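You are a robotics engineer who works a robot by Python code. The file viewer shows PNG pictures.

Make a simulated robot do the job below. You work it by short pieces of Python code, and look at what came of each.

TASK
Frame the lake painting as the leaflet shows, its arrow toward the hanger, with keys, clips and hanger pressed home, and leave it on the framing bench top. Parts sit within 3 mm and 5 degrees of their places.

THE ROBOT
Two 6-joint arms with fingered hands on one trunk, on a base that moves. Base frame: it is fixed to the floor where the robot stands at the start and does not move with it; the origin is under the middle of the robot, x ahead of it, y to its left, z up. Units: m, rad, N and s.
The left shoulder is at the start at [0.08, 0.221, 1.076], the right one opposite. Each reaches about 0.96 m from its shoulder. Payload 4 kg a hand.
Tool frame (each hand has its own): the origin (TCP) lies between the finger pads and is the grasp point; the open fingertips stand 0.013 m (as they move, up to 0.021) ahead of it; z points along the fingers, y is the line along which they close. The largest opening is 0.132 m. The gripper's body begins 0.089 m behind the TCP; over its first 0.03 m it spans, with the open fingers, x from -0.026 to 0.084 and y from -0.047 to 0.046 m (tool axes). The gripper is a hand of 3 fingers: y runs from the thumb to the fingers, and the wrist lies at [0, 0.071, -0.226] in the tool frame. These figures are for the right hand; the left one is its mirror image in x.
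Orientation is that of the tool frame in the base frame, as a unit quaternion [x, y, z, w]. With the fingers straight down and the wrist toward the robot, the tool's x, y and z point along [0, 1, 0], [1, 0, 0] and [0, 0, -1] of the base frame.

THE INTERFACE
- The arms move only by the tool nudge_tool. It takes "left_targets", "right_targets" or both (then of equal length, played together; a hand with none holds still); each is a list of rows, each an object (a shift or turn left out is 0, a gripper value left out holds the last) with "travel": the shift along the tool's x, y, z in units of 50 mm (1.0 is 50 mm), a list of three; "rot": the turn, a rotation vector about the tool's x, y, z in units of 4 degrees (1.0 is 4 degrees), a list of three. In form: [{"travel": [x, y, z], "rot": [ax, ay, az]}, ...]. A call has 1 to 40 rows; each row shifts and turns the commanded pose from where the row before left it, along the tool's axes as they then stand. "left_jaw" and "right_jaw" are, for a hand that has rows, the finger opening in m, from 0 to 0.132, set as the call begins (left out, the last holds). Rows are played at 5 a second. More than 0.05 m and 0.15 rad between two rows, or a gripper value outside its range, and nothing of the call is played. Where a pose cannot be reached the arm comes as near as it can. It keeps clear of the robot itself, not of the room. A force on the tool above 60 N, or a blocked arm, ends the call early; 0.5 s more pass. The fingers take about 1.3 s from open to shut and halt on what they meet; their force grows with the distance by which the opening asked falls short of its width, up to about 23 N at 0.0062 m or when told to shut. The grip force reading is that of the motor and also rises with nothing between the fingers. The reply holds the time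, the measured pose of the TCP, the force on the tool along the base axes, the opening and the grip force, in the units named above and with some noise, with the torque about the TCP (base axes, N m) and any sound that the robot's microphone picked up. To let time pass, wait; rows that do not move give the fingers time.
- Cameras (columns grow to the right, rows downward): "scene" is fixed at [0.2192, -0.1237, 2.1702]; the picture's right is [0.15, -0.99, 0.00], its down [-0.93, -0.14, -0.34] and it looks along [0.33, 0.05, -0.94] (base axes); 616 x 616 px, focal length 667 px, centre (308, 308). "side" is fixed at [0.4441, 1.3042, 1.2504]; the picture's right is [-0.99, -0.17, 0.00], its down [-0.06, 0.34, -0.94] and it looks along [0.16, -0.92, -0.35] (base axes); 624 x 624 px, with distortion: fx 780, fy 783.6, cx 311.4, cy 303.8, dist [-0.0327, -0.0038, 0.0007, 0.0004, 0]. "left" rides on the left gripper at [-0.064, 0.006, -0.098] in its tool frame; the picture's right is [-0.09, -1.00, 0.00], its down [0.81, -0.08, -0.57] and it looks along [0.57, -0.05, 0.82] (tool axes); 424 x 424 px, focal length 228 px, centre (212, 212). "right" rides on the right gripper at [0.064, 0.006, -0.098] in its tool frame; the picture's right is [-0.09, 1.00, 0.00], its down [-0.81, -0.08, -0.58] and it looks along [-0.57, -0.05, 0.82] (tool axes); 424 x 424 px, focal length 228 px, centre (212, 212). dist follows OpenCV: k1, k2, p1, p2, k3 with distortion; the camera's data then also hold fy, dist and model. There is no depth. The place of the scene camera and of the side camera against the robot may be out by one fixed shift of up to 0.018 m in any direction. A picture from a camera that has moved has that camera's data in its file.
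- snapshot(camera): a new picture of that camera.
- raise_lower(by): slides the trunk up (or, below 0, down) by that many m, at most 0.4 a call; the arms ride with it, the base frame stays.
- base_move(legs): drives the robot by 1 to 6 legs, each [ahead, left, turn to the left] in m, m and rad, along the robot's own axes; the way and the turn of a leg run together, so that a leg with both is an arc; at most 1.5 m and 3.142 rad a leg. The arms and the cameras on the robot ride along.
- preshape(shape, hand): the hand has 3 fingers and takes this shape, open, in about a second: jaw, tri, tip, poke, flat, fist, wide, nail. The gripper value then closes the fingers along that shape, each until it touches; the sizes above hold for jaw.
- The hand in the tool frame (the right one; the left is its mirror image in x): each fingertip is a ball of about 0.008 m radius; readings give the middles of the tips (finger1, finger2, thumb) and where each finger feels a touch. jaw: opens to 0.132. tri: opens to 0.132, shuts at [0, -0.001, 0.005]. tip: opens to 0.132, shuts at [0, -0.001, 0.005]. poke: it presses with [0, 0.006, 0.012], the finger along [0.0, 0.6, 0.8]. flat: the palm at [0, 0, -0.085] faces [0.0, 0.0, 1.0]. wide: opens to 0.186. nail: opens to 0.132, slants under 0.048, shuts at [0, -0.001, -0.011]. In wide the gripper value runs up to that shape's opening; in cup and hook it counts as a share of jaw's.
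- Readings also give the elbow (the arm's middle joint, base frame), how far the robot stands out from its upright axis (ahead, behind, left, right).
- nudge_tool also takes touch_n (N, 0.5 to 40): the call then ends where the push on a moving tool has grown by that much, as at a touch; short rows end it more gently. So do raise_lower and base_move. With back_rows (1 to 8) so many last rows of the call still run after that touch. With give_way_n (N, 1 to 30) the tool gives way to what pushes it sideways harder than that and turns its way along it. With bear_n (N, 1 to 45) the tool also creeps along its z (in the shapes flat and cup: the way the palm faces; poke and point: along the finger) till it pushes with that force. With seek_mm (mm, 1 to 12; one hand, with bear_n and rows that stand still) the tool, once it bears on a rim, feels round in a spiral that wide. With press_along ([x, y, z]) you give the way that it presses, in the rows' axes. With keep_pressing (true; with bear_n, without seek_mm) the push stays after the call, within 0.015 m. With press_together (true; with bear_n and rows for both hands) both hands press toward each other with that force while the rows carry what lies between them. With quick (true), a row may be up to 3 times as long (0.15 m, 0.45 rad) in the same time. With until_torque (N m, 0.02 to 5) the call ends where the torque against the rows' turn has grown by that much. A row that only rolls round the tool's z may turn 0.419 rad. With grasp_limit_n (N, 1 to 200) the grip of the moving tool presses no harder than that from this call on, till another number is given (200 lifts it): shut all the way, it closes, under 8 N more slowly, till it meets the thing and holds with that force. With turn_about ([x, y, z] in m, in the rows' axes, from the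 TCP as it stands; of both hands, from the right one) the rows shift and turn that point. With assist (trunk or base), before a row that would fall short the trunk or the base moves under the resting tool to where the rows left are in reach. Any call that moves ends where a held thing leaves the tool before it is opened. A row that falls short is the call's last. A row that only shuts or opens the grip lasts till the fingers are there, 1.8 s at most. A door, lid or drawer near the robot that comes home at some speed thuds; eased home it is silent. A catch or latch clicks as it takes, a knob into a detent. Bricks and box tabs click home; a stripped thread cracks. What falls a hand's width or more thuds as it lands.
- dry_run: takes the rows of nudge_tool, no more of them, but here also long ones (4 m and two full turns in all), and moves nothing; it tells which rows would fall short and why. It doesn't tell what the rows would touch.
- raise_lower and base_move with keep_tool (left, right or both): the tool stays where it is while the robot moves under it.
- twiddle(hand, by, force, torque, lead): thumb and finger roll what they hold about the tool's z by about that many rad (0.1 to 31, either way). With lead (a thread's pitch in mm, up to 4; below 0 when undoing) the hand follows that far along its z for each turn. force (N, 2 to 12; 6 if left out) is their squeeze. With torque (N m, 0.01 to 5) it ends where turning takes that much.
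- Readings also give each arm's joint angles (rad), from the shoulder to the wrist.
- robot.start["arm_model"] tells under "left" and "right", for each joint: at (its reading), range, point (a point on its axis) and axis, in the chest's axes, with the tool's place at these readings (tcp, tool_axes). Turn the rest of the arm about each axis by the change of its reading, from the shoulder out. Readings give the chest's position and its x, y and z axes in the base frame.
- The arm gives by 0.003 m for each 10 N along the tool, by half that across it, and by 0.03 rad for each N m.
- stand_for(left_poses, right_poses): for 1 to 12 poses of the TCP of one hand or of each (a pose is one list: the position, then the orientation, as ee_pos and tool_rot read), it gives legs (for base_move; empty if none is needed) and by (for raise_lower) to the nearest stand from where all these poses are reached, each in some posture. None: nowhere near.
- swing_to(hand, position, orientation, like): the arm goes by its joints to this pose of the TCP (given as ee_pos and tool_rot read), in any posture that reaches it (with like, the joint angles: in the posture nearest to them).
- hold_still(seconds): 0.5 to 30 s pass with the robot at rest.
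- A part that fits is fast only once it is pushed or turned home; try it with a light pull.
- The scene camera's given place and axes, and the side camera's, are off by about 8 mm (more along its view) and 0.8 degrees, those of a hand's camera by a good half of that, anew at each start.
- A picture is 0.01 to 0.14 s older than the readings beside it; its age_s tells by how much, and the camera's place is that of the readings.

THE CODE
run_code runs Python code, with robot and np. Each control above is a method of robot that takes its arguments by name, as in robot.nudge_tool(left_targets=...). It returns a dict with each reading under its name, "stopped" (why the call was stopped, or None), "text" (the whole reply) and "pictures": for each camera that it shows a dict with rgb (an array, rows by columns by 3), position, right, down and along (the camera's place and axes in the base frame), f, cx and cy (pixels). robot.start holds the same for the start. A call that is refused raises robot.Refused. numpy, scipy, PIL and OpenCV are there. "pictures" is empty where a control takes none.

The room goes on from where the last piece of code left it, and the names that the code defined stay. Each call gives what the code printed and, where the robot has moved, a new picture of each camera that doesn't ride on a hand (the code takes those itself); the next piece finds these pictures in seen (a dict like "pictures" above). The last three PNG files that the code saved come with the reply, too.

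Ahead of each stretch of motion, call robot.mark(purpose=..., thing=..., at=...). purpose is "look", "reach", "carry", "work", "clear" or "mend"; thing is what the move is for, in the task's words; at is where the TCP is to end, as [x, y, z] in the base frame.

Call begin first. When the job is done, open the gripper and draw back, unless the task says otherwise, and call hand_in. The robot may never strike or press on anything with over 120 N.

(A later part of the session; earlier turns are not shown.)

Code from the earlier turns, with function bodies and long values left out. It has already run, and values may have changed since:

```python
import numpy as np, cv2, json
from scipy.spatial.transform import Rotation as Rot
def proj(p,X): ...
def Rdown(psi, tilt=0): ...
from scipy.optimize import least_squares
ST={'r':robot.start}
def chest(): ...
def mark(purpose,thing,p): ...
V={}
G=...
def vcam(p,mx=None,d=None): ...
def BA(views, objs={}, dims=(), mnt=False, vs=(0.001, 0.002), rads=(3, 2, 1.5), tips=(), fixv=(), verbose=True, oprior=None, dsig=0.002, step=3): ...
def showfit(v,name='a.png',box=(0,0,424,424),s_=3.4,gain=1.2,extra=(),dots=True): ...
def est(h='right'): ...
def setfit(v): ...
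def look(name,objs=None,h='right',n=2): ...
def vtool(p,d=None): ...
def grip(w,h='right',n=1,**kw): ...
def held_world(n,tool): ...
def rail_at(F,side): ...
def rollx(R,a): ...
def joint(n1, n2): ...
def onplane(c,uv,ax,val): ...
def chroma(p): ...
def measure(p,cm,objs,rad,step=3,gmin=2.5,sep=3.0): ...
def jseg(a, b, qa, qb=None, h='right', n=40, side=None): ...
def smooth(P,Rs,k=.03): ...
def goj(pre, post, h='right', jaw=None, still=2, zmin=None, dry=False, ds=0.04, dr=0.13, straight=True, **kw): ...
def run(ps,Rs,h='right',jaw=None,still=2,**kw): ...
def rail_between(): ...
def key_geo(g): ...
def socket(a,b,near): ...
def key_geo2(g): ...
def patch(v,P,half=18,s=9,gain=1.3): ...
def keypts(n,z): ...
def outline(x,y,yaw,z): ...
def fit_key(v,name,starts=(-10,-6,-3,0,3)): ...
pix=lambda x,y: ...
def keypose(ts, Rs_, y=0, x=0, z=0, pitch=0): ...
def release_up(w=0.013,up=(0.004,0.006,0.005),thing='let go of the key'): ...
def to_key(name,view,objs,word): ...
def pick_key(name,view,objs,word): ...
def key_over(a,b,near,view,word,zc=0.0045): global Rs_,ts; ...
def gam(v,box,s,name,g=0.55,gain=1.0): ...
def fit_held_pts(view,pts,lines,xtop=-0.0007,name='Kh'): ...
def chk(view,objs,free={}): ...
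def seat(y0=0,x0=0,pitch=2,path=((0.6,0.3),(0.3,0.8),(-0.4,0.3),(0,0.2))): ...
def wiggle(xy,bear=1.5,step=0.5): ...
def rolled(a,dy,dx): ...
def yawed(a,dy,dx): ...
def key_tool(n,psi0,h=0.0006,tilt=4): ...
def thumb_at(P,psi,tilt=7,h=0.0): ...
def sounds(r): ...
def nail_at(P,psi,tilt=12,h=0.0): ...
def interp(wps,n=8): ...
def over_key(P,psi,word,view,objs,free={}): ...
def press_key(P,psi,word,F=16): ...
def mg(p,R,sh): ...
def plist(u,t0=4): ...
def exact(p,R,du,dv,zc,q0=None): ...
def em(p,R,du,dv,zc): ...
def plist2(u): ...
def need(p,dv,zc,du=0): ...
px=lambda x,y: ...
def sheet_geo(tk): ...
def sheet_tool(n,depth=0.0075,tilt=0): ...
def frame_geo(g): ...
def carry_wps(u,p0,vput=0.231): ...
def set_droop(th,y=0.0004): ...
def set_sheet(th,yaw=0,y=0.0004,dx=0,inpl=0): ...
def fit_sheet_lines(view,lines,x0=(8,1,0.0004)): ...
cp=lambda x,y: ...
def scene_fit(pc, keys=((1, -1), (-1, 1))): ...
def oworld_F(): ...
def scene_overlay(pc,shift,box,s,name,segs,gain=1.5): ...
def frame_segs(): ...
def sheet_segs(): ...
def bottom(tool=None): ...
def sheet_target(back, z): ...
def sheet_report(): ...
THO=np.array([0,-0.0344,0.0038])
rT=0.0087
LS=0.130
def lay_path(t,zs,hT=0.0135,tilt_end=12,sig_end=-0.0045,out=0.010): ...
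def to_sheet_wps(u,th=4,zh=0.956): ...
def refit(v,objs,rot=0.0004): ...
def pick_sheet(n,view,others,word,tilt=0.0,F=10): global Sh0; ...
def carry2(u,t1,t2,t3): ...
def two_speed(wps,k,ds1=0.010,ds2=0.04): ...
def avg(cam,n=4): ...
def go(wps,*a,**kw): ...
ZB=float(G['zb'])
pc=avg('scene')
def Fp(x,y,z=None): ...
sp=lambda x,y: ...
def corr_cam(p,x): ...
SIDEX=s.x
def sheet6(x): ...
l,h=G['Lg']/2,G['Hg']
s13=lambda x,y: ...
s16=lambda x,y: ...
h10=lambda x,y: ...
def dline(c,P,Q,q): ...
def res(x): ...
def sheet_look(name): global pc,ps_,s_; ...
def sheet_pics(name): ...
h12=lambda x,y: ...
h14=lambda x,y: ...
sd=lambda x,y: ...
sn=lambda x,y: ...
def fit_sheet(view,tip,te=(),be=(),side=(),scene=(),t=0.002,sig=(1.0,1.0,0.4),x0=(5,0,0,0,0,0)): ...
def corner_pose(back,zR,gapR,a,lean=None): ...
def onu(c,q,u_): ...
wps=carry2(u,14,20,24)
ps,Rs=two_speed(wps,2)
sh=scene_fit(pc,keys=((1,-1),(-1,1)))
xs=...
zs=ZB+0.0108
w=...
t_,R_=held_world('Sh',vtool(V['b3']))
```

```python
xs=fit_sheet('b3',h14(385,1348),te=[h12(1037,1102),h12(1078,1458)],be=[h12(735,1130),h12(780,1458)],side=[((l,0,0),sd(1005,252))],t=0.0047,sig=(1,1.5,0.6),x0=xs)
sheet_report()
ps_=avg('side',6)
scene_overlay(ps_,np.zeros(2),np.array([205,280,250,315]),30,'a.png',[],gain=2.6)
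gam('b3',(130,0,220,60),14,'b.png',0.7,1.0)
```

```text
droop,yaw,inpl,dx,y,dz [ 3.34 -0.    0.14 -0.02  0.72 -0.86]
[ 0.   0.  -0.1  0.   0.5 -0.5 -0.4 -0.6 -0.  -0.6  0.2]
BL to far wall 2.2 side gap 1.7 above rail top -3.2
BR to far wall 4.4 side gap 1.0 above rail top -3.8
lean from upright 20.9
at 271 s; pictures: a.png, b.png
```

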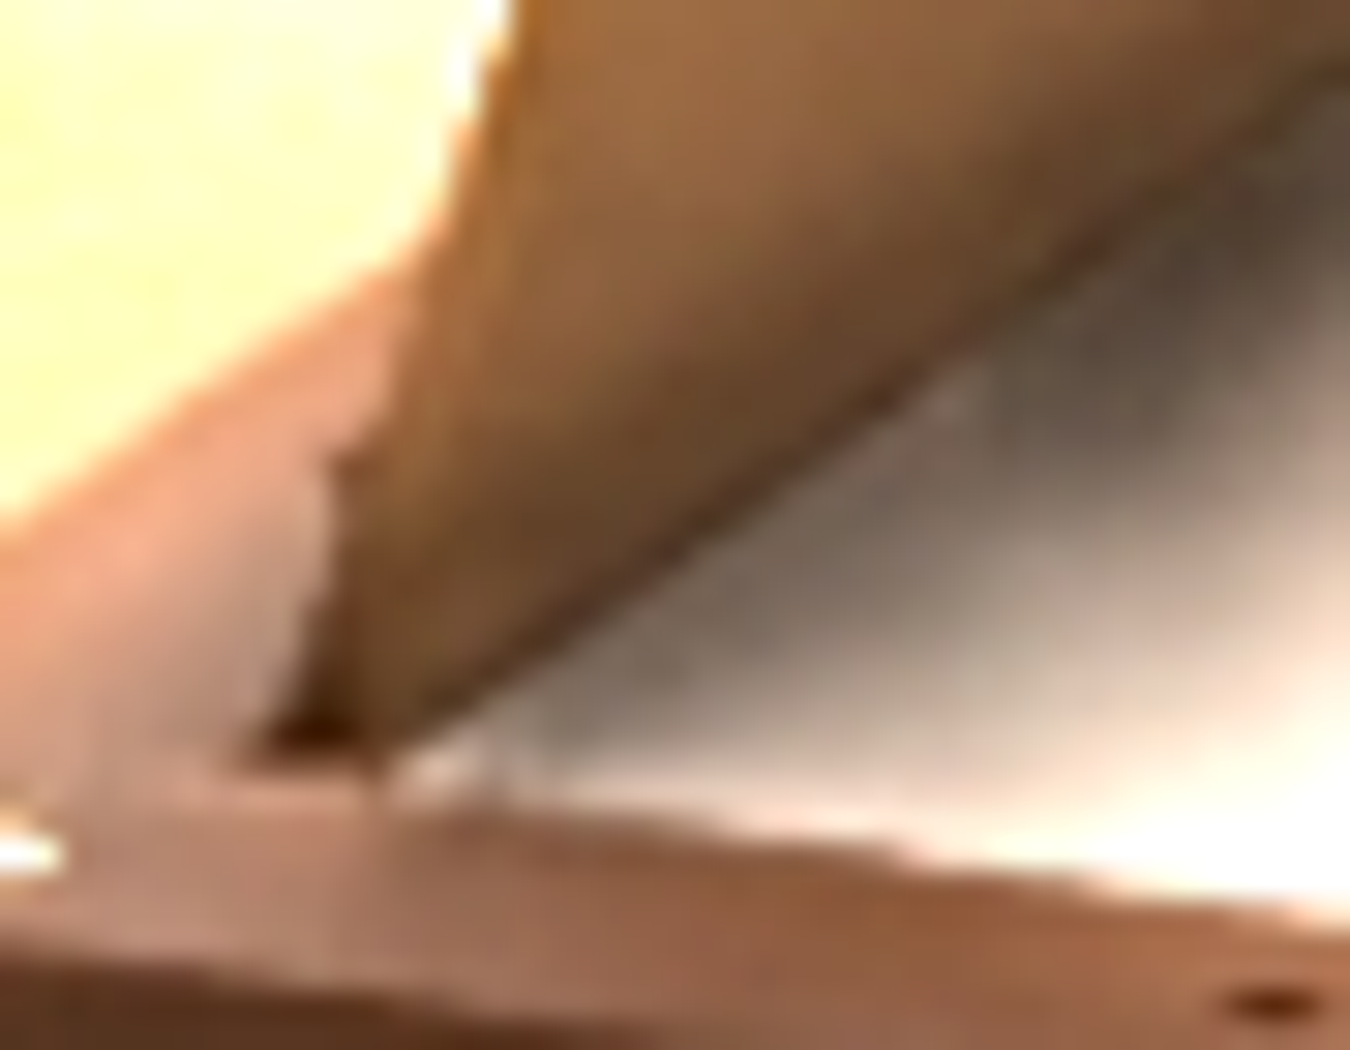

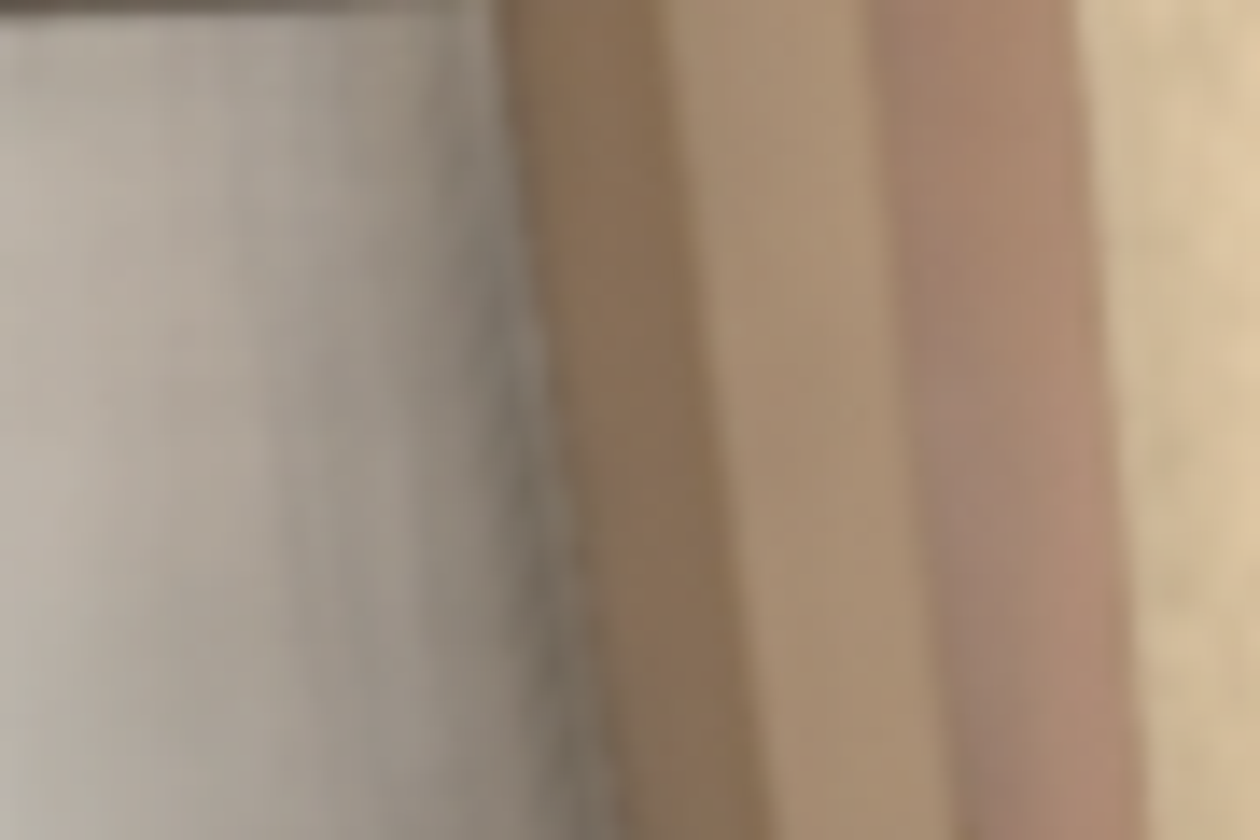

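```python
sc=corr_cam(ps_,SIDEX); c=vcam(V['b3']); tF,RF=oworld_F()
s30=lambda x,y:np.array([205+x/30-0.5,280+y/30-0.5]); g14=lambda x,y:np.array([130+x/14-0.5,y/14-0.5])
def ray(c,q):
    s=least_squares(lambda x:proj(c,c['position']+c['along']+c['right']*x[0]+c['down']*x[1])-q,[0,0]); return c['along']+c['right']*s.x[0]+c['down']*s.x[1]
n_h=np.cross(ray(c,g14(497,10)),ray(c,g14(625,830)))
for q in [(450,735),(650,585),(850,440),(1100,255),(1340,90)]:
    d=ray(sc,s30(*q)); P=sc['position']+d*((c['position']-sc['position'])@n_h)/(d@n_h); Q=RF.T@(P-tF)
    print('to wall %.1f  v %.1f  z rel rail top %.1f'%(1000*(G['Ls']/2-G['W']-Q[0]),1000*Q[1],1000*(Q[2]-G['H'])))
t_,R_=held_world('Sh',est()); W=lambda *p:t_+R_@np.array(p)
segs=frame_segs()+[(W(l,-0.00235,0),W(l,-0.00235,h),'cyan'),(W(l,0.00235,0),W(l,0.00235,h),'cyan'),(W(l,-0.00235,h),W(-l,-0.00235,h),'cyan')]
a_=G['Ls']/2-G['W']; b_=G['Ll']/2-G['W']
segs+=[(Fp(a_,b_,0.0108),Fp(a_,-b_,0.0108),'red'),(Fp(a_,-b_,0.0108),Fp(-a_,-b_,0.0108),'red')]
scene_overlay(sc,np.zeros(2),np.array([205,262,285,315]),18,'a.png',segs,gain=2.4)
scene_overlay(sc,np.zeros(2),np.array([205,262,285,315]),18,'b.png',[],gain=2.4)
```

```text
to wall 4.9  v 74.8  z rel rail top -3.8
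to wall 5.7  v 52.0  z rel rail top -3.1
to wall 6.3  v 28.1  z rel rail top -2.8
to wall 7.3  v -2.5  z rel rail top -2.0
to wall 7.8  v -34.1  z rel rail top -2.4
at 271 s; pictures: a.png, b.png
```

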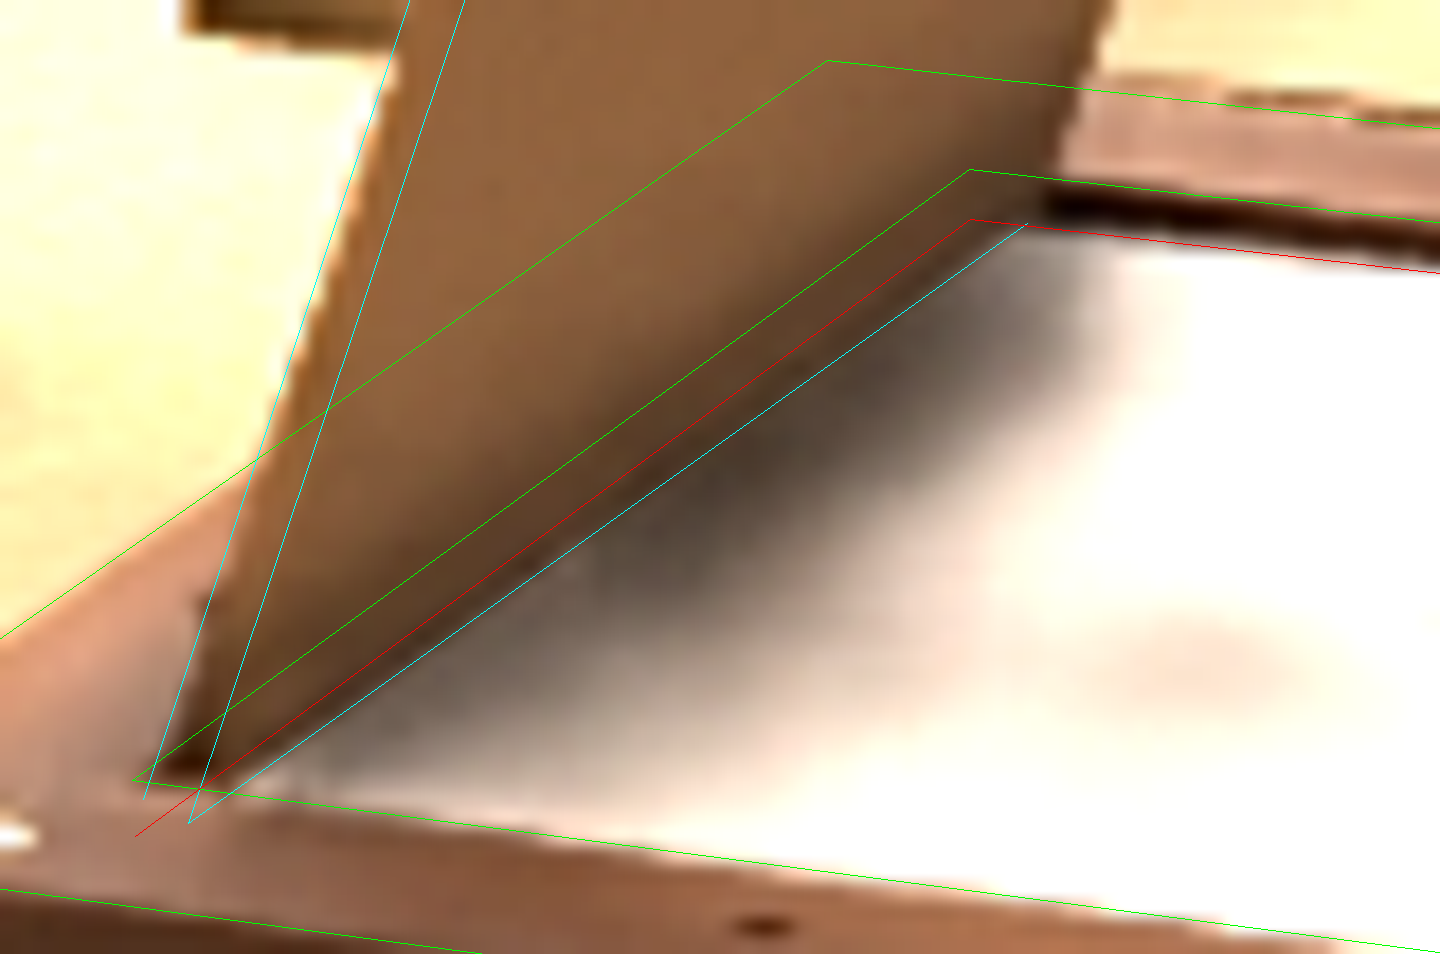

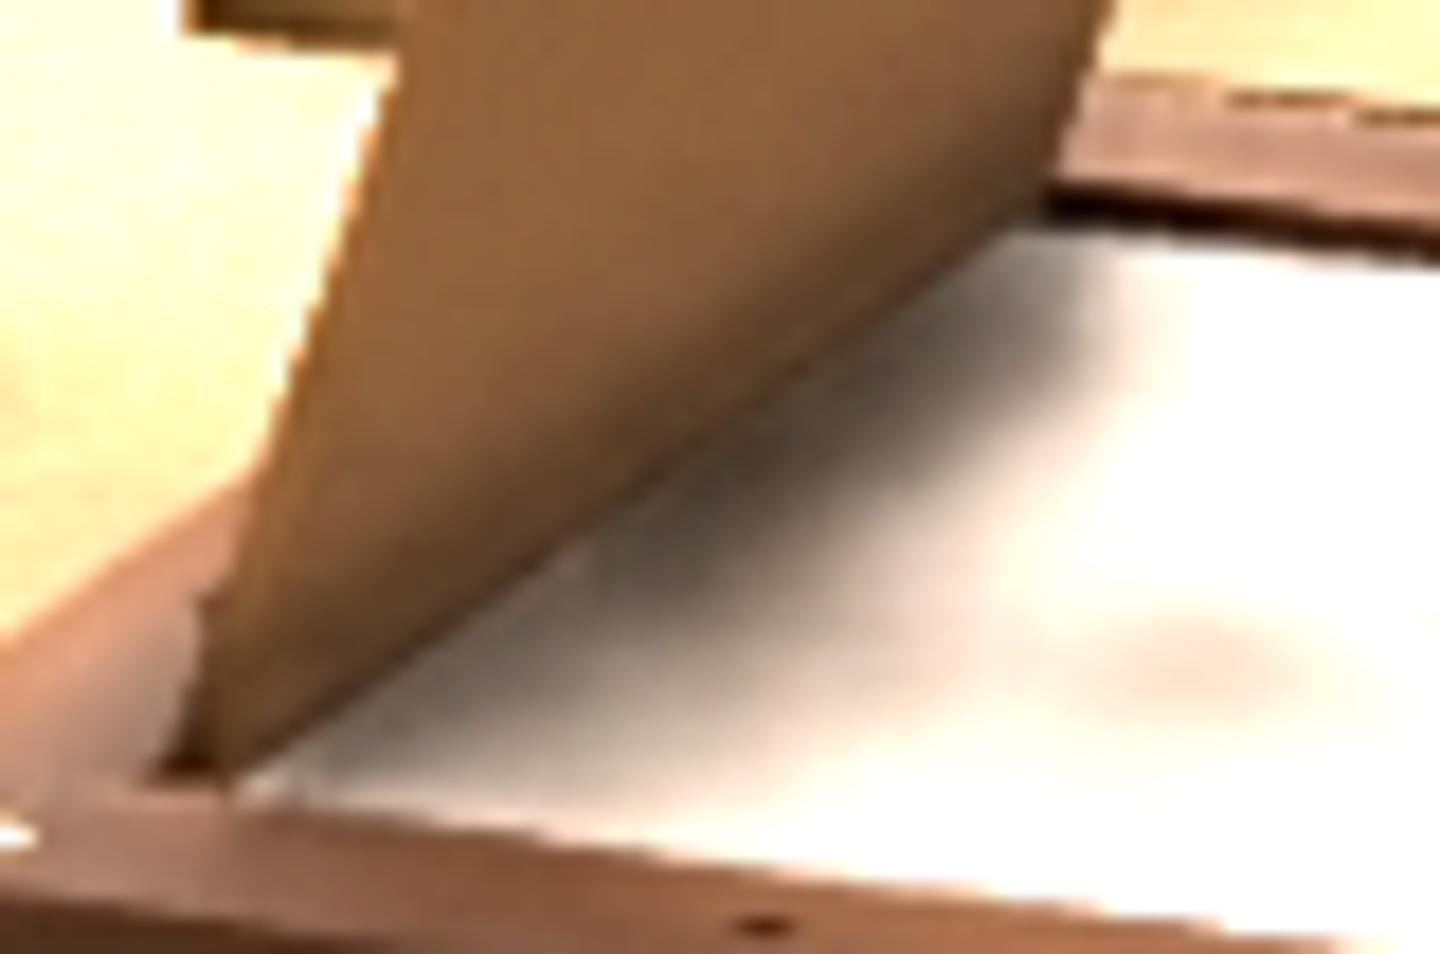

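```python
wps,last=lay_path(0.0047,zs)
print([np.round(w[0],4) for w in wps[::3]],last[0])
mark('carry','backing',wps[-1][0])
r=go(wps,jaw=0.05,ds=0.011,blend=0.004,still=1)
look('b4',['F'],n=3); refit('b4',['F']); showfit('b4','a.png')
ps_=avg('side'); scene_overlay(ps_,np.zeros(2),np.array([180,215,360,340]),8,'c.png',[],gain=2.0)
```

```text
start slope 57.7 sigma 7.6 end slope 11.2 tilt0 29.8
[array([0.6846, 0.2332, 0.9252]), array([0.6645, 0.2331, 0.9064]), array([0.6504, 0.2329, 0.88  ]), array([0.6416, 0.2327, 0.8503])] [0.6299 0.2327 0.8399]
check right rows 12 min margins [1.1  1.19 0.96 2.54 0.21 2.21] ik err 0.0000 max dq 0.06 end q [-0.71  0.15  1.26  0.32 -1.78  0.71]
t 273.4 right p [0.6413 0.2314 0.8412] psi 0.0 F [-0.2 -0.2 -0.5] w 0.0504 grip 0.0 stopped None
   cam [0.6377 0.2313 0.84  ] err mm [-2.2 -1.3  0.1] deg [-0.11 -0.37  0.16]
b4 d [ 0.4  -0.28  1.42] [-0.03 -0.03  0.03] {'F': (581, 0.23)}
at 273 s; pictures: scene, side, a.png, c.png
```

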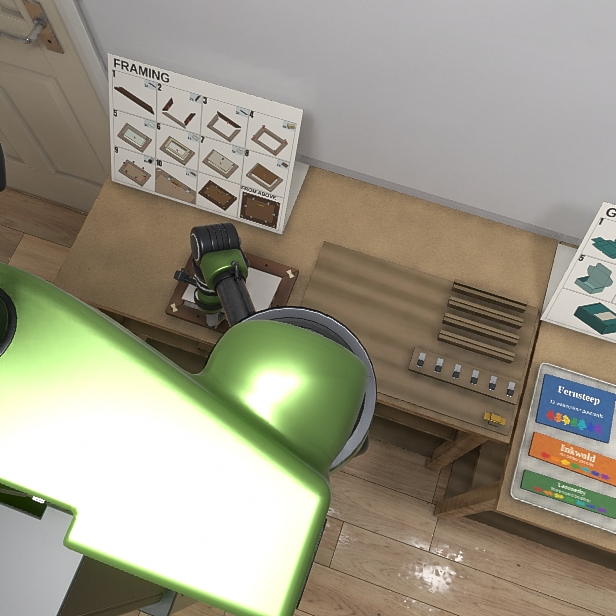

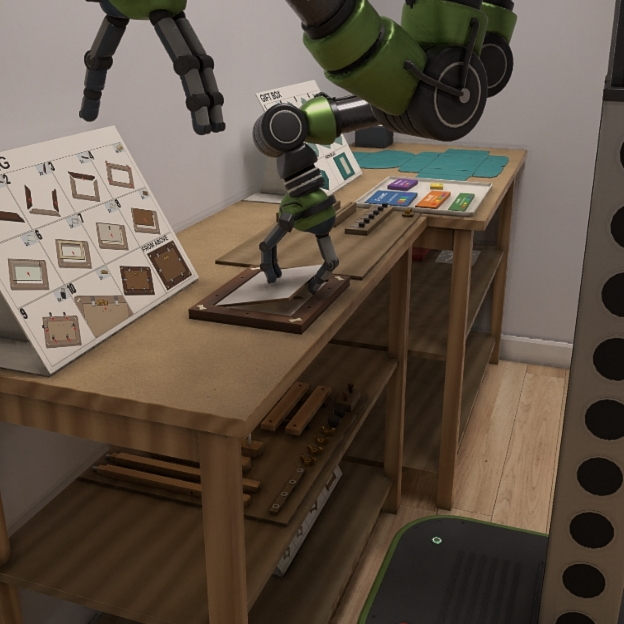

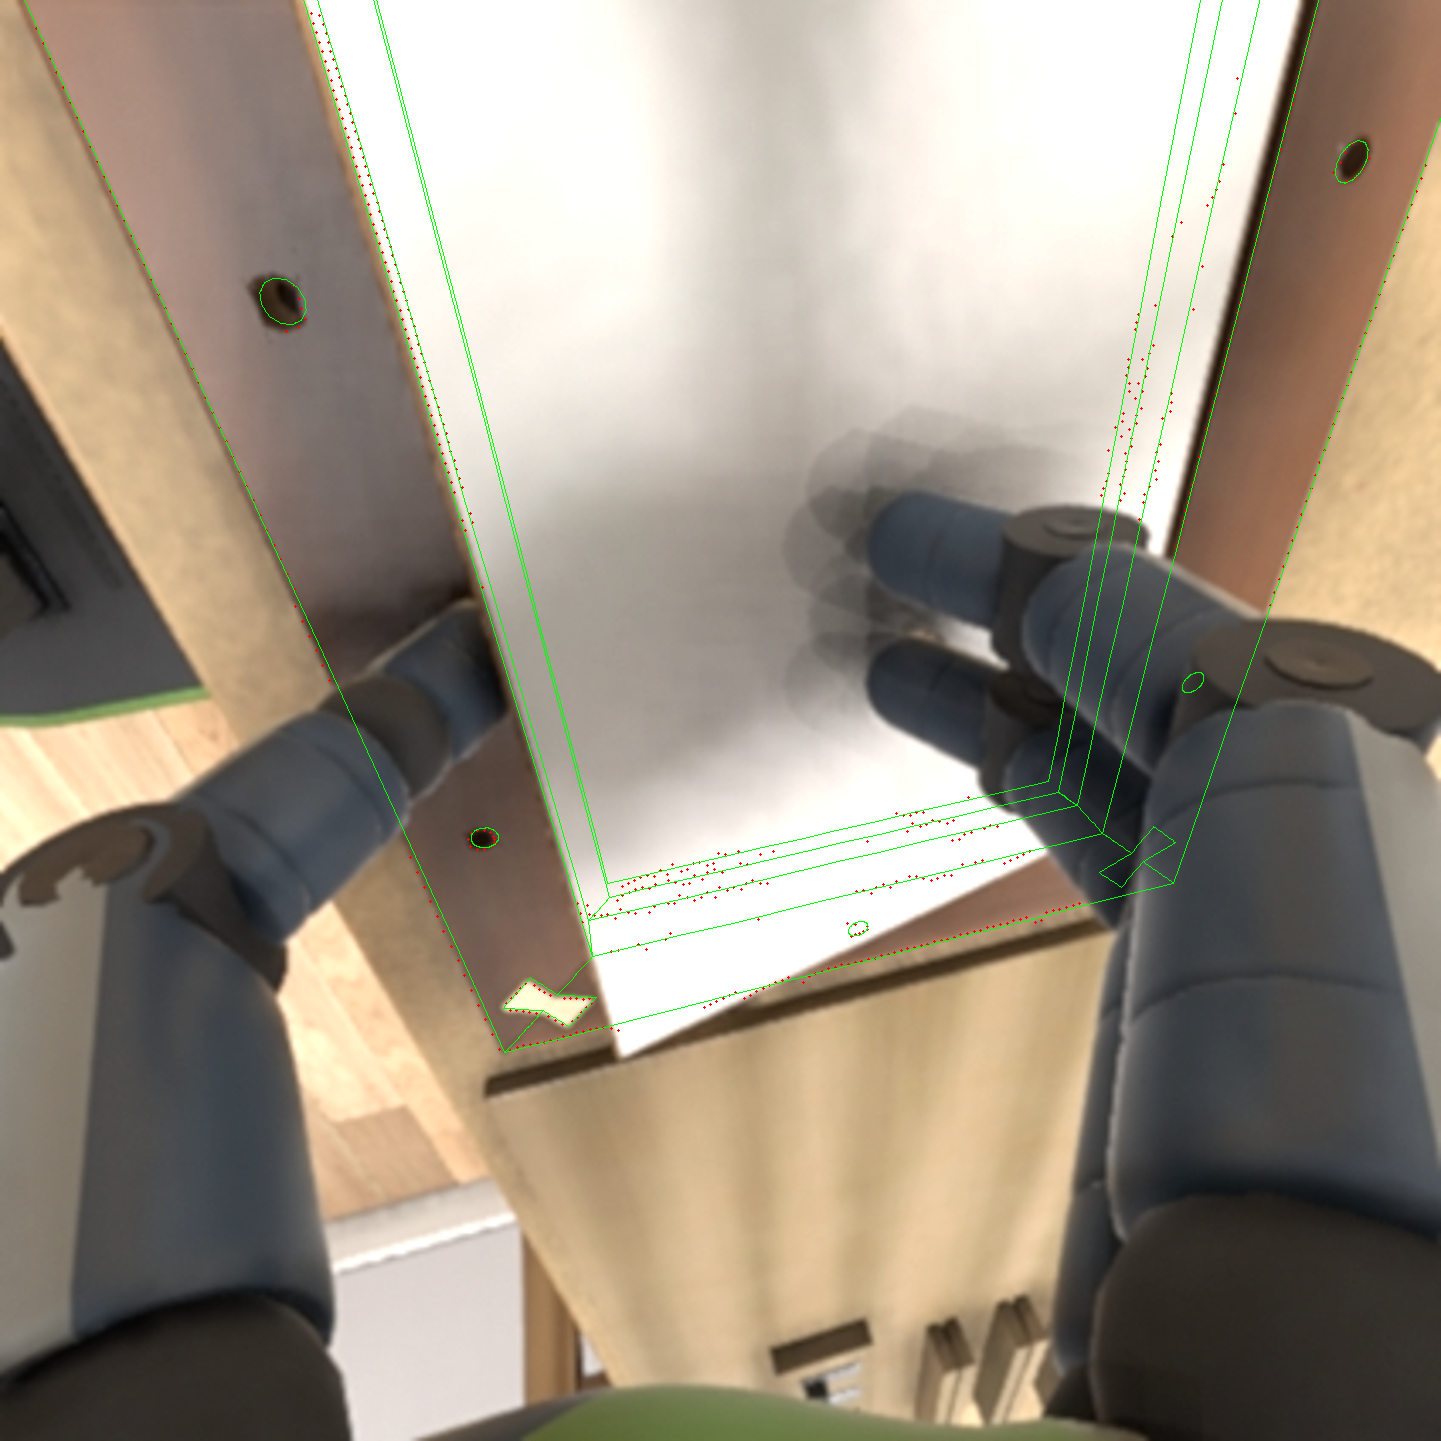

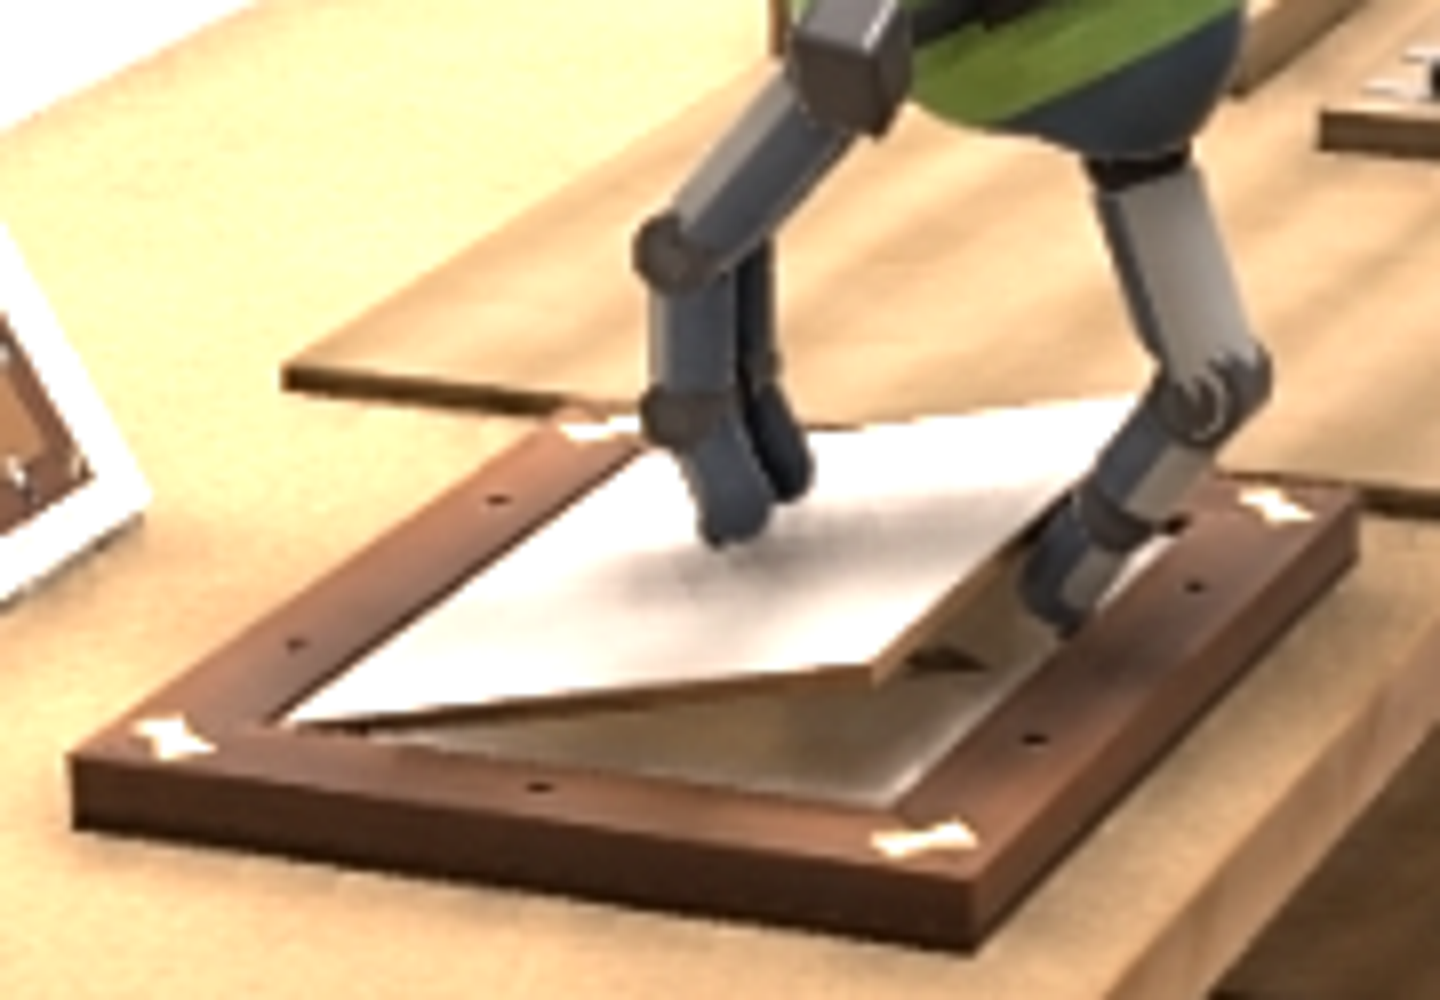

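```python
c=vcam(V['b4']); tF,RF=oworld_F(); sc=corr_cam(ps_,SIDEX); T=0.0047
A=lambda x,y:np.array([x,y])/3.4-0.5; s8=lambda x,y:np.array([180+x/8-0.5,215+y/8-0.5])
def board(x):
    g,b,v0=x[0]*1e-3,np.radians(x[1]),x[2]*1e-3
    e=np.array([-np.cos(b),0,np.sin(b)]); n=np.array([np.sin(b),0,np.cos(b)]); F=np.array([G['Ls']/2-G['W']-T*np.sin(b)-g,v0,0.0108])
    return lambda s,v,k:tF+RF@(F+s*e+k*T*n+np.array([0,v,0]))
def res(x):
    B=board(x); o=[]
    o+=list(A(622,1056)-proj(c,B(h,-l,1)))
    for q in [A(303,2),A(483,600)]: o.append(dline(c,B(h,0.05,1),B(h,-l,1),q))
    for q in [A(1300,2),A(1165,555)]: o.append(dline(c,B(0,0.05,1),B(0,-l,1),q))
    o+=list(s8(872,662)-proj(sc,B(h,l,1)))
    return np.array(o)
s=least_squares(res,[0,12,0]); print(np.round(s.x,2),np.round(s.fun,2)); B=board(s.x)
p0,R0=est(); print('edge in tool mm',np.round(R0.T@(B(h,0,0)-p0)*1000,1),'THO',THO,rT,LS,'tips',np.round(np.array(ST['r']['right_fingertips'])*1000,1))
zc=chest()[0][2]
for z in (0.96,0.975):
  for lean in (0,8,15,22):
    Rl=Rot.from_rotvec([0,-np.radians(lean),0]).as_matrix()
    print(z,lean,[float(np.round(em(np.array([0.68,0.2326,z]),Rl@Rdown(psi,0),0,0,zc),2)) for psi in (0,20,40,60,90,120,150,180)])
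```

```text
[ 1.91 12.84  0.84] [ 0.14 -0.19  0.8   0.18 -1.48 -0.45  0.53  0.06]
edge in tool mm [  1.7 -28.5  -3.9] THO [ 0.     -0.0344  0.0038] 0.0087 0.13 tips [[ 11.5  32.9   5.4]
 [-12.1  32.9   5. ]
 [ -0.4 -35.2   3.8]]
0.96 0 [-0.22, -0.31, -0.34, -0.3, -0.13, 0.13, 0.36, 0.31]
0.96 8 [-0.15, -0.25, -0.28, -0.25, -0.09, 0.18, 0.34, 0.3]
0.96 15 [-0.08, -0.18, -0.22, -0.2, -0.04, 0.21, 0.34, 0.29]
0.96 22 [0.01, -0.1, -0.15, -0.14, -0.0, 0.24, 0.34, 0.3]
0.975 0 [-0.26, -0.35, -0.39, -0.35, -0.17, 0.1, 0.34, 0.29]
0.975 8 [-0.19, -0.29, -0.33, -0.29, -0.12, 0.14, 0.32, 0.28]
0.975 15 [-0.12, -0.22, -0.26, -0.24, -0.08, 0.18, 0.32, 0.27]
0.975 22 [-0.03, -0.14, -0.19, -0.18, -0.03, 0.22, 0.32, 0.28]
at 273 s; pictures: none, as the robot has not moved
```

```python
for P,zc_ in [((0.685,0.2326,0.965),zc+0.035),((0.66,0.2326,0.965),zc+0.035),((0.71,0.2326,0.965),zc+0.035)]:
  print(P)
  for t in (-25,-15,0,10,20,25,30):
    print('  ',t,[float(np.round(em(np.array(P),Rdown(psi,t),0,0,zc_),2)) for psi in (0,20,40,60,75,90,105,120,150,180)])
```

```text
(0.685, 0.2326, 0.965)
   -25 [-0.13, -1.0, -1.0, -1.0, -0.12, -0.14, -0.06, 0.08, 0.47, 0.36]
   -15 [-0.21, -0.27, -0.28, -0.26, -0.21, -0.13, -0.02, 0.13, 0.43, 0.34]
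   0 [-0.13, -0.22, -0.25, -0.21, -0.14, -0.05, 0.07, 0.2, 0.41, 0.36]
   10 [-0.05, -0.13, -0.15, -0.12, -0.05, 0.03, 0.14, 0.25, 0.41, 0.39]
   20 [0.07, 0.0, -0.02, 0.01, 0.06, 0.13, 0.21, 0.3, 0.44, 0.44]
   25 [0.13, 0.08, 0.06, 0.09, 0.13, 0.19, 0.25, 0.33, 0.45, 0.48]
   30 [0.2, 0.16, 0.15, 0.17, 0.2, 0.24, 0.29, 0.35, 0.46, 0.52]
(0.66, 0.2326, 0.965)
   -25 [-0.24, -0.23, -1.0, -0.23, -0.25, -0.21, -0.11, 0.04, 0.42, 0.34]
   -15 [-0.24, -0.32, -0.34, -0.32, -0.27, -0.18, -0.06, 0.09, 0.41, 0.32]
   0 [-0.15, -0.24, -0.27, -0.24, -0.18, -0.09, 0.03, 0.17, 0.38, 0.33]
   10 [-0.05, -0.14, -0.17, -0.14, -0.08, 0.0, 0.11, 0.22, 0.38, 0.36]
   20 [0.07, -0.0, -0.03, -0.01, 0.04, 0.11, 0.19, 0.28, 0.4, 0.41]
   25 [0.13, 0.08, 0.05, 0.07, 0.11, 0.17, 0.23, 0.3, 0.42, 0.44]
   30 [0.2, 0.16, 0.15, 0.16, 0.19, 0.23, 0.28, 0.33, 0.43, 0.48]
(0.71, 0.2326, 0.965)
   -25 [-1.0, -1.0, -1.0, -1.0, -1.0, -0.06, -0.0, 0.13, 0.5, 0.38]
   -15 [-0.16, -0.18, -0.18, -0.18, -0.15, -0.08, 0.03, 0.18, 0.46, 0.37]
   0 [-0.12, -0.19, -0.21, -0.17, -0.1, -0.01, 0.11, 0.24, 0.44, 0.39]
   10 [-0.03, -0.11, -0.13, -0.09, -0.02, 0.06, 0.17, 0.29, 0.45, 0.42]
   20 [0.08, 0.01, -0.0, 0.03, 0.08, 0.16, 0.24, 0.33, 0.47, 0.48]
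   25 [0.14, 0.09, 0.08, 0.1, 0.15, 0.21, 0.28, 0.35, 0.49, 0.52]
   30 [0.21, 0.17, 0.16, 0.18, 0.22, 0.26, 0.31, 0.37, 0.48, 0.5]
at 273 s; pictures: none, as the robot has not moved
```

```python
tF,RF=oworld_F(); p0,R0=est(); wall=G['Ls']/2-G['W']; T0=RF.T@(p0+R0@THO-tF)
def Tof(b,s):
    b=np.radians(b); e=np.array([-np.cos(b),np.sin(b)]); n=np.array([np.sin(b),np.cos(b)]); F=np.array([wall-max(T*np.sin(b),0.0027),0.0108])
    if s>=0: return F+(LS-s)*e-rT*n
    f=-s/rT; return F+LS*e+rT*(np.sin(f)*e-np.cos(f)*n)
s=least_squares(lambda x:(Tof(*x)-T0[[0,2]])*1000,[12,-0.003],x_scale=[1,1e-3]); b0,s0=s.x; print(b0,s0)
wps=[]
for b in np.linspace(b0,57.3,12)[1:]:
    sg=np.interp(b,[b0,46,57.3],[s0,0.0048,0.0080]); tl=np.interp(b,[b0,46,57.3],[12,30,30])
    Tt=Tof(b,sg); R=RF@Rdown(0,tl); wps.append((tF+RF@np.array([Tt[0],0.0003,Tt[1]])-R@THO,R))
print(p0,[np.round(w[0],4) for w in wps])
assert abs(wps[-1][0][2]-0.929)<0.003 and abs(wps[-1][0][0]-0.692)<0.004
mark('mend','backing',wps[-1][0])
r=go(wps,ds=0.010,blend=0.004,still=1)
look('b5',['F'],n=3); showfit('b5','a.png')
ps_=avg('side'); scene_overlay(ps_,np.zeros(2),np.array([180,185,360,340]),8,'c.png',[],gain=2.0)
```

```text
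12.309683775877424 -0.002784652310222213
[0.6399 0.2318 0.8415] [array([0.642 , 0.233 , 0.8515]), array([0.6448, 0.233 , 0.8614]), array([0.6481, 0.2329, 0.8711]), array([0.6519, 0.2329, 0.8804]), array([0.6562, 0.2329, 0.8893]), array([0.6609, 0.2329, 0.8977]), array([0.6658, 0.2329, 0.9057]), array([0.6712, 0.2329, 0.9131]), array([0.6776, 0.2329, 0.9191]), array([0.6846, 0.2329, 0.9242]), array([0.6919, 0.2329, 0.9288])]
check right rows 13 min margins [1.1  1.19 0.96 2.55 0.21 2.21] ik err 0.0000 max dq 0.05 end q [-0.74  0.07  1.6   0.12 -1.8   0.76]
t 276.4 right p [0.6938 0.2319 0.9275] psi 0.0 F [ 0.4  0.7 -1.2] w 0.0501 grip 0.0 stopped None
   cam [0.6921 0.232  0.9261] err mm [ 0.2 -0.9 -2.7] deg [0.08 0.34 0.23]
at 276 s; pictures: scene, side, a.png, c.png
```

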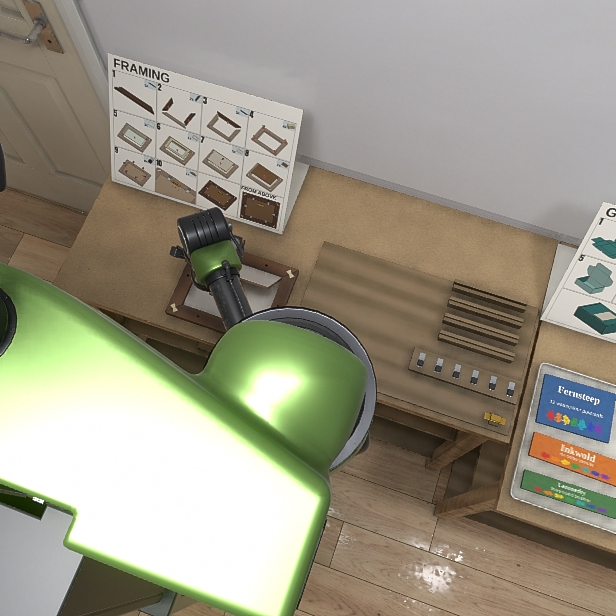

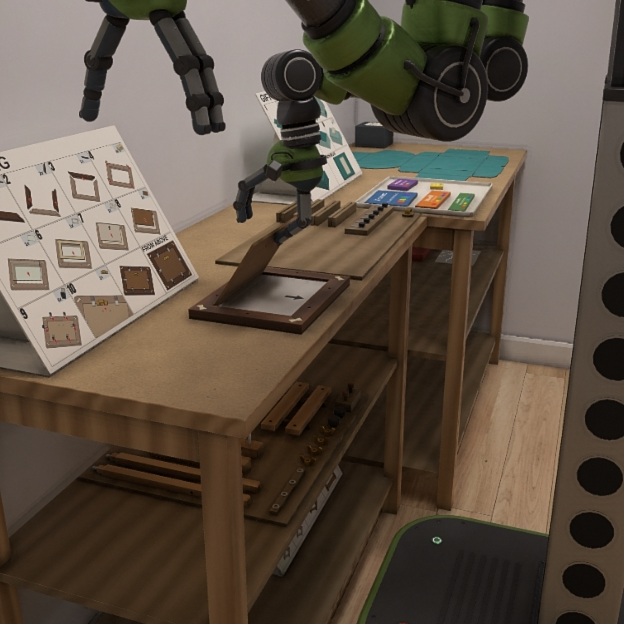

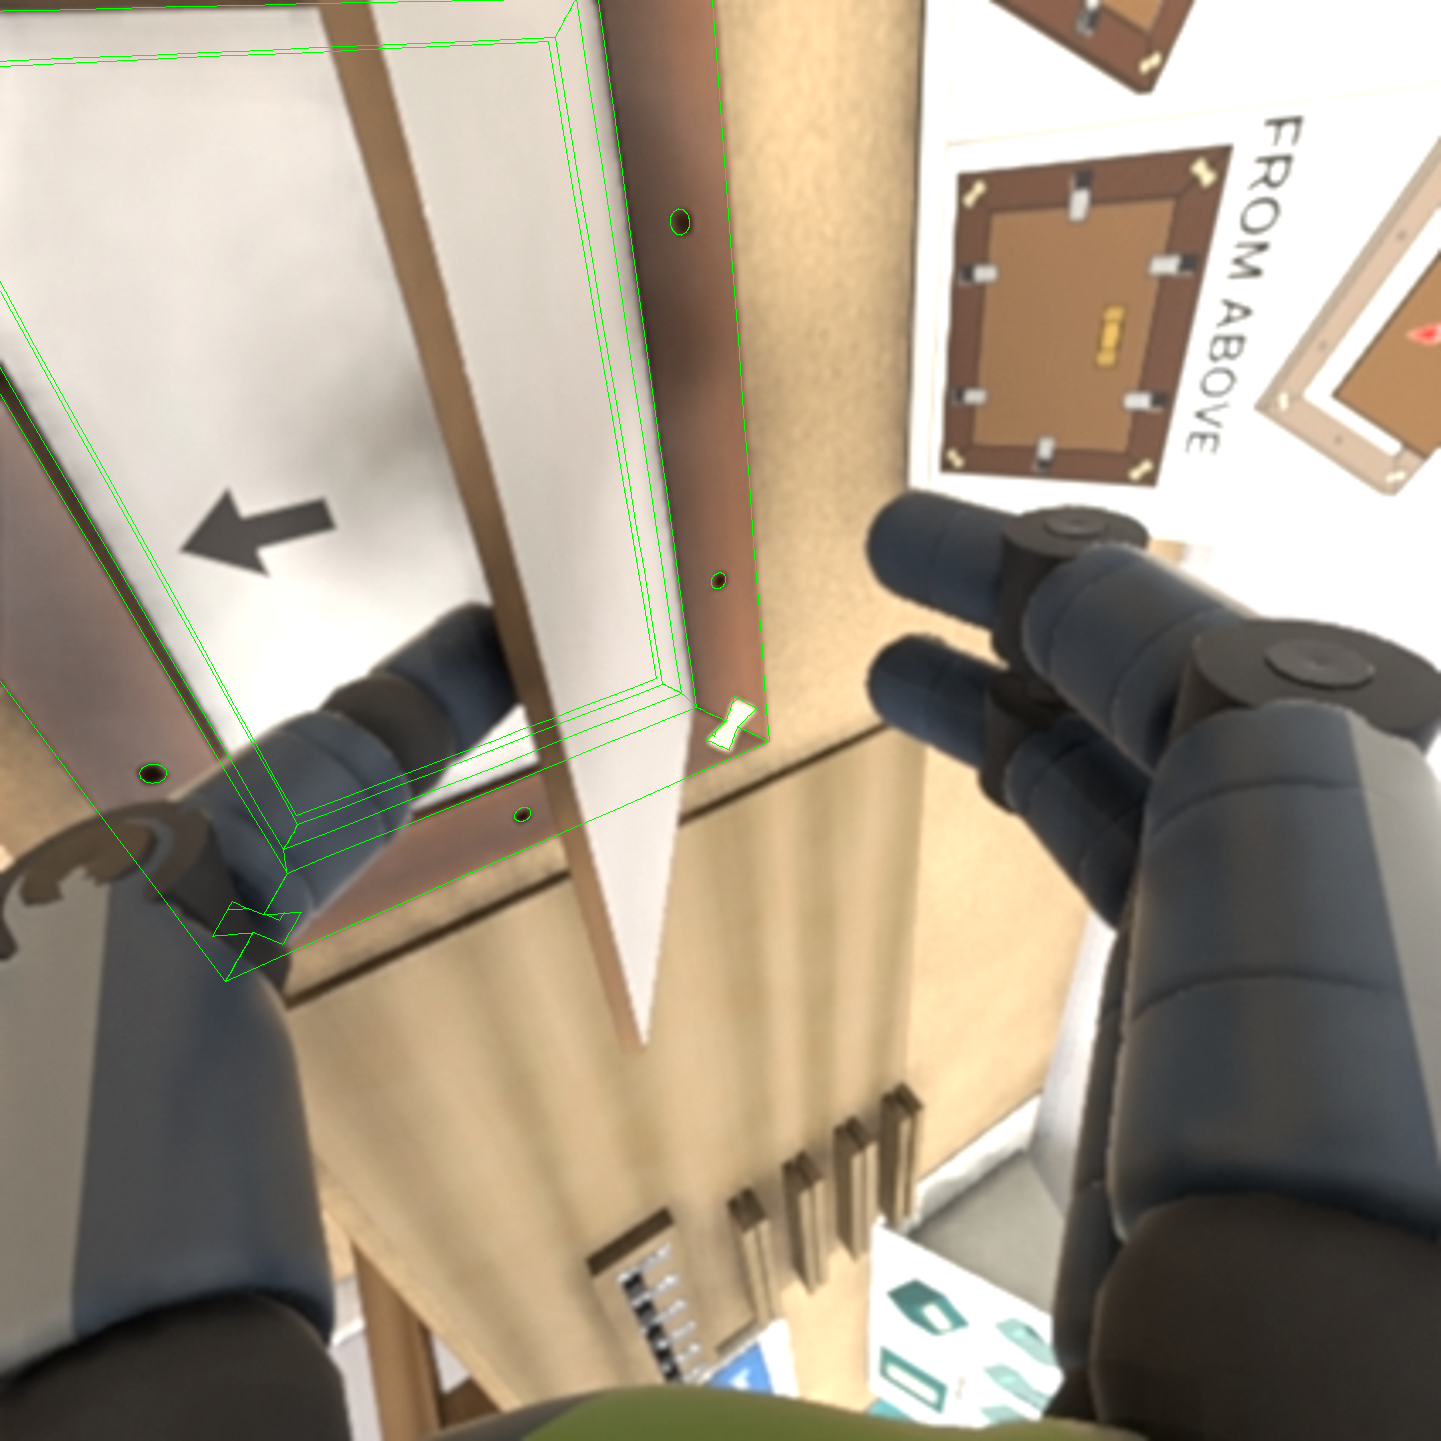

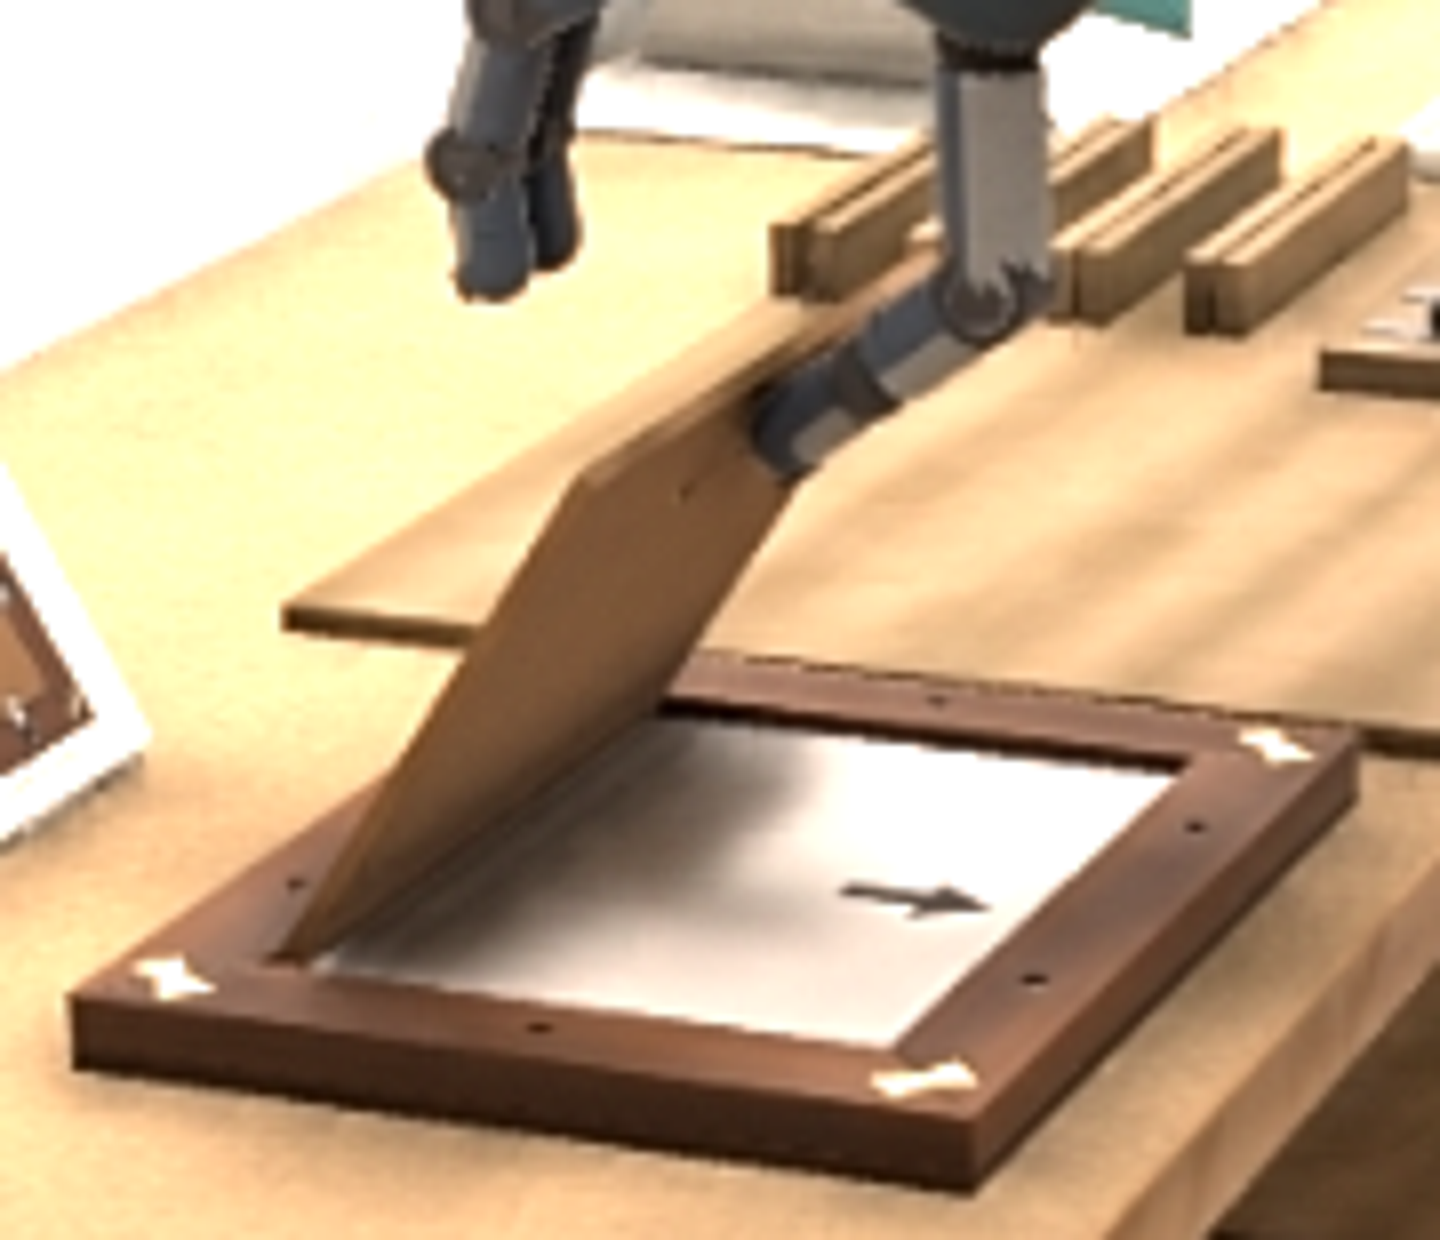

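```python
refit('b5',['F'])
mark('mend','backing',est()[0])
grip(0,n=4,grasp_limit_n=13)
sheet6([3.3,0,0,0,0.7,-2])
sheet_look('b6'); sheet_pics('b6'); showfit('b6','a.png')
t_,R_=held_world('Sh',vtool(V['b6'])); print(proj(vcam(V['b6']),t_+R_@np.array([-l,0,0])))
```

```text
b5 d [ 0.14 -0.28 -1.18] [-0.01  0.02  0.03] {'F': (537, 0.5)}
t 279.1 right p [0.6937 0.2321 0.9277] psi -0.1 F [-0.2  0.2 -0.1] w 0.0009 grip 12.5 stopped None
    {'right_touch': [[0.0101, 0.0012, 0.0043], [-0.0118, 0.001, 0.0044], [0.0001, -0.0028, 0.0044]]}
   tips [[0.0122, 0.0073, 0.0045], [-0.0122, 0.0076, 0.0045], [-0.0002, -0.0101, 0.0033]]
b6 d [-0.25 -0.02 -0.4 ] [-0.  0. -0.] {'F': (329, 0.25)}
BL to far wall 4.3 side gap 2.0 above rail top -5.7
BR to far wall 3.8 side gap 0.7 above rail top -5.8
lean from upright 20.9
[222.1296 306.0602]
at 279 s; pictures: scene, side, b.png, a.png
```

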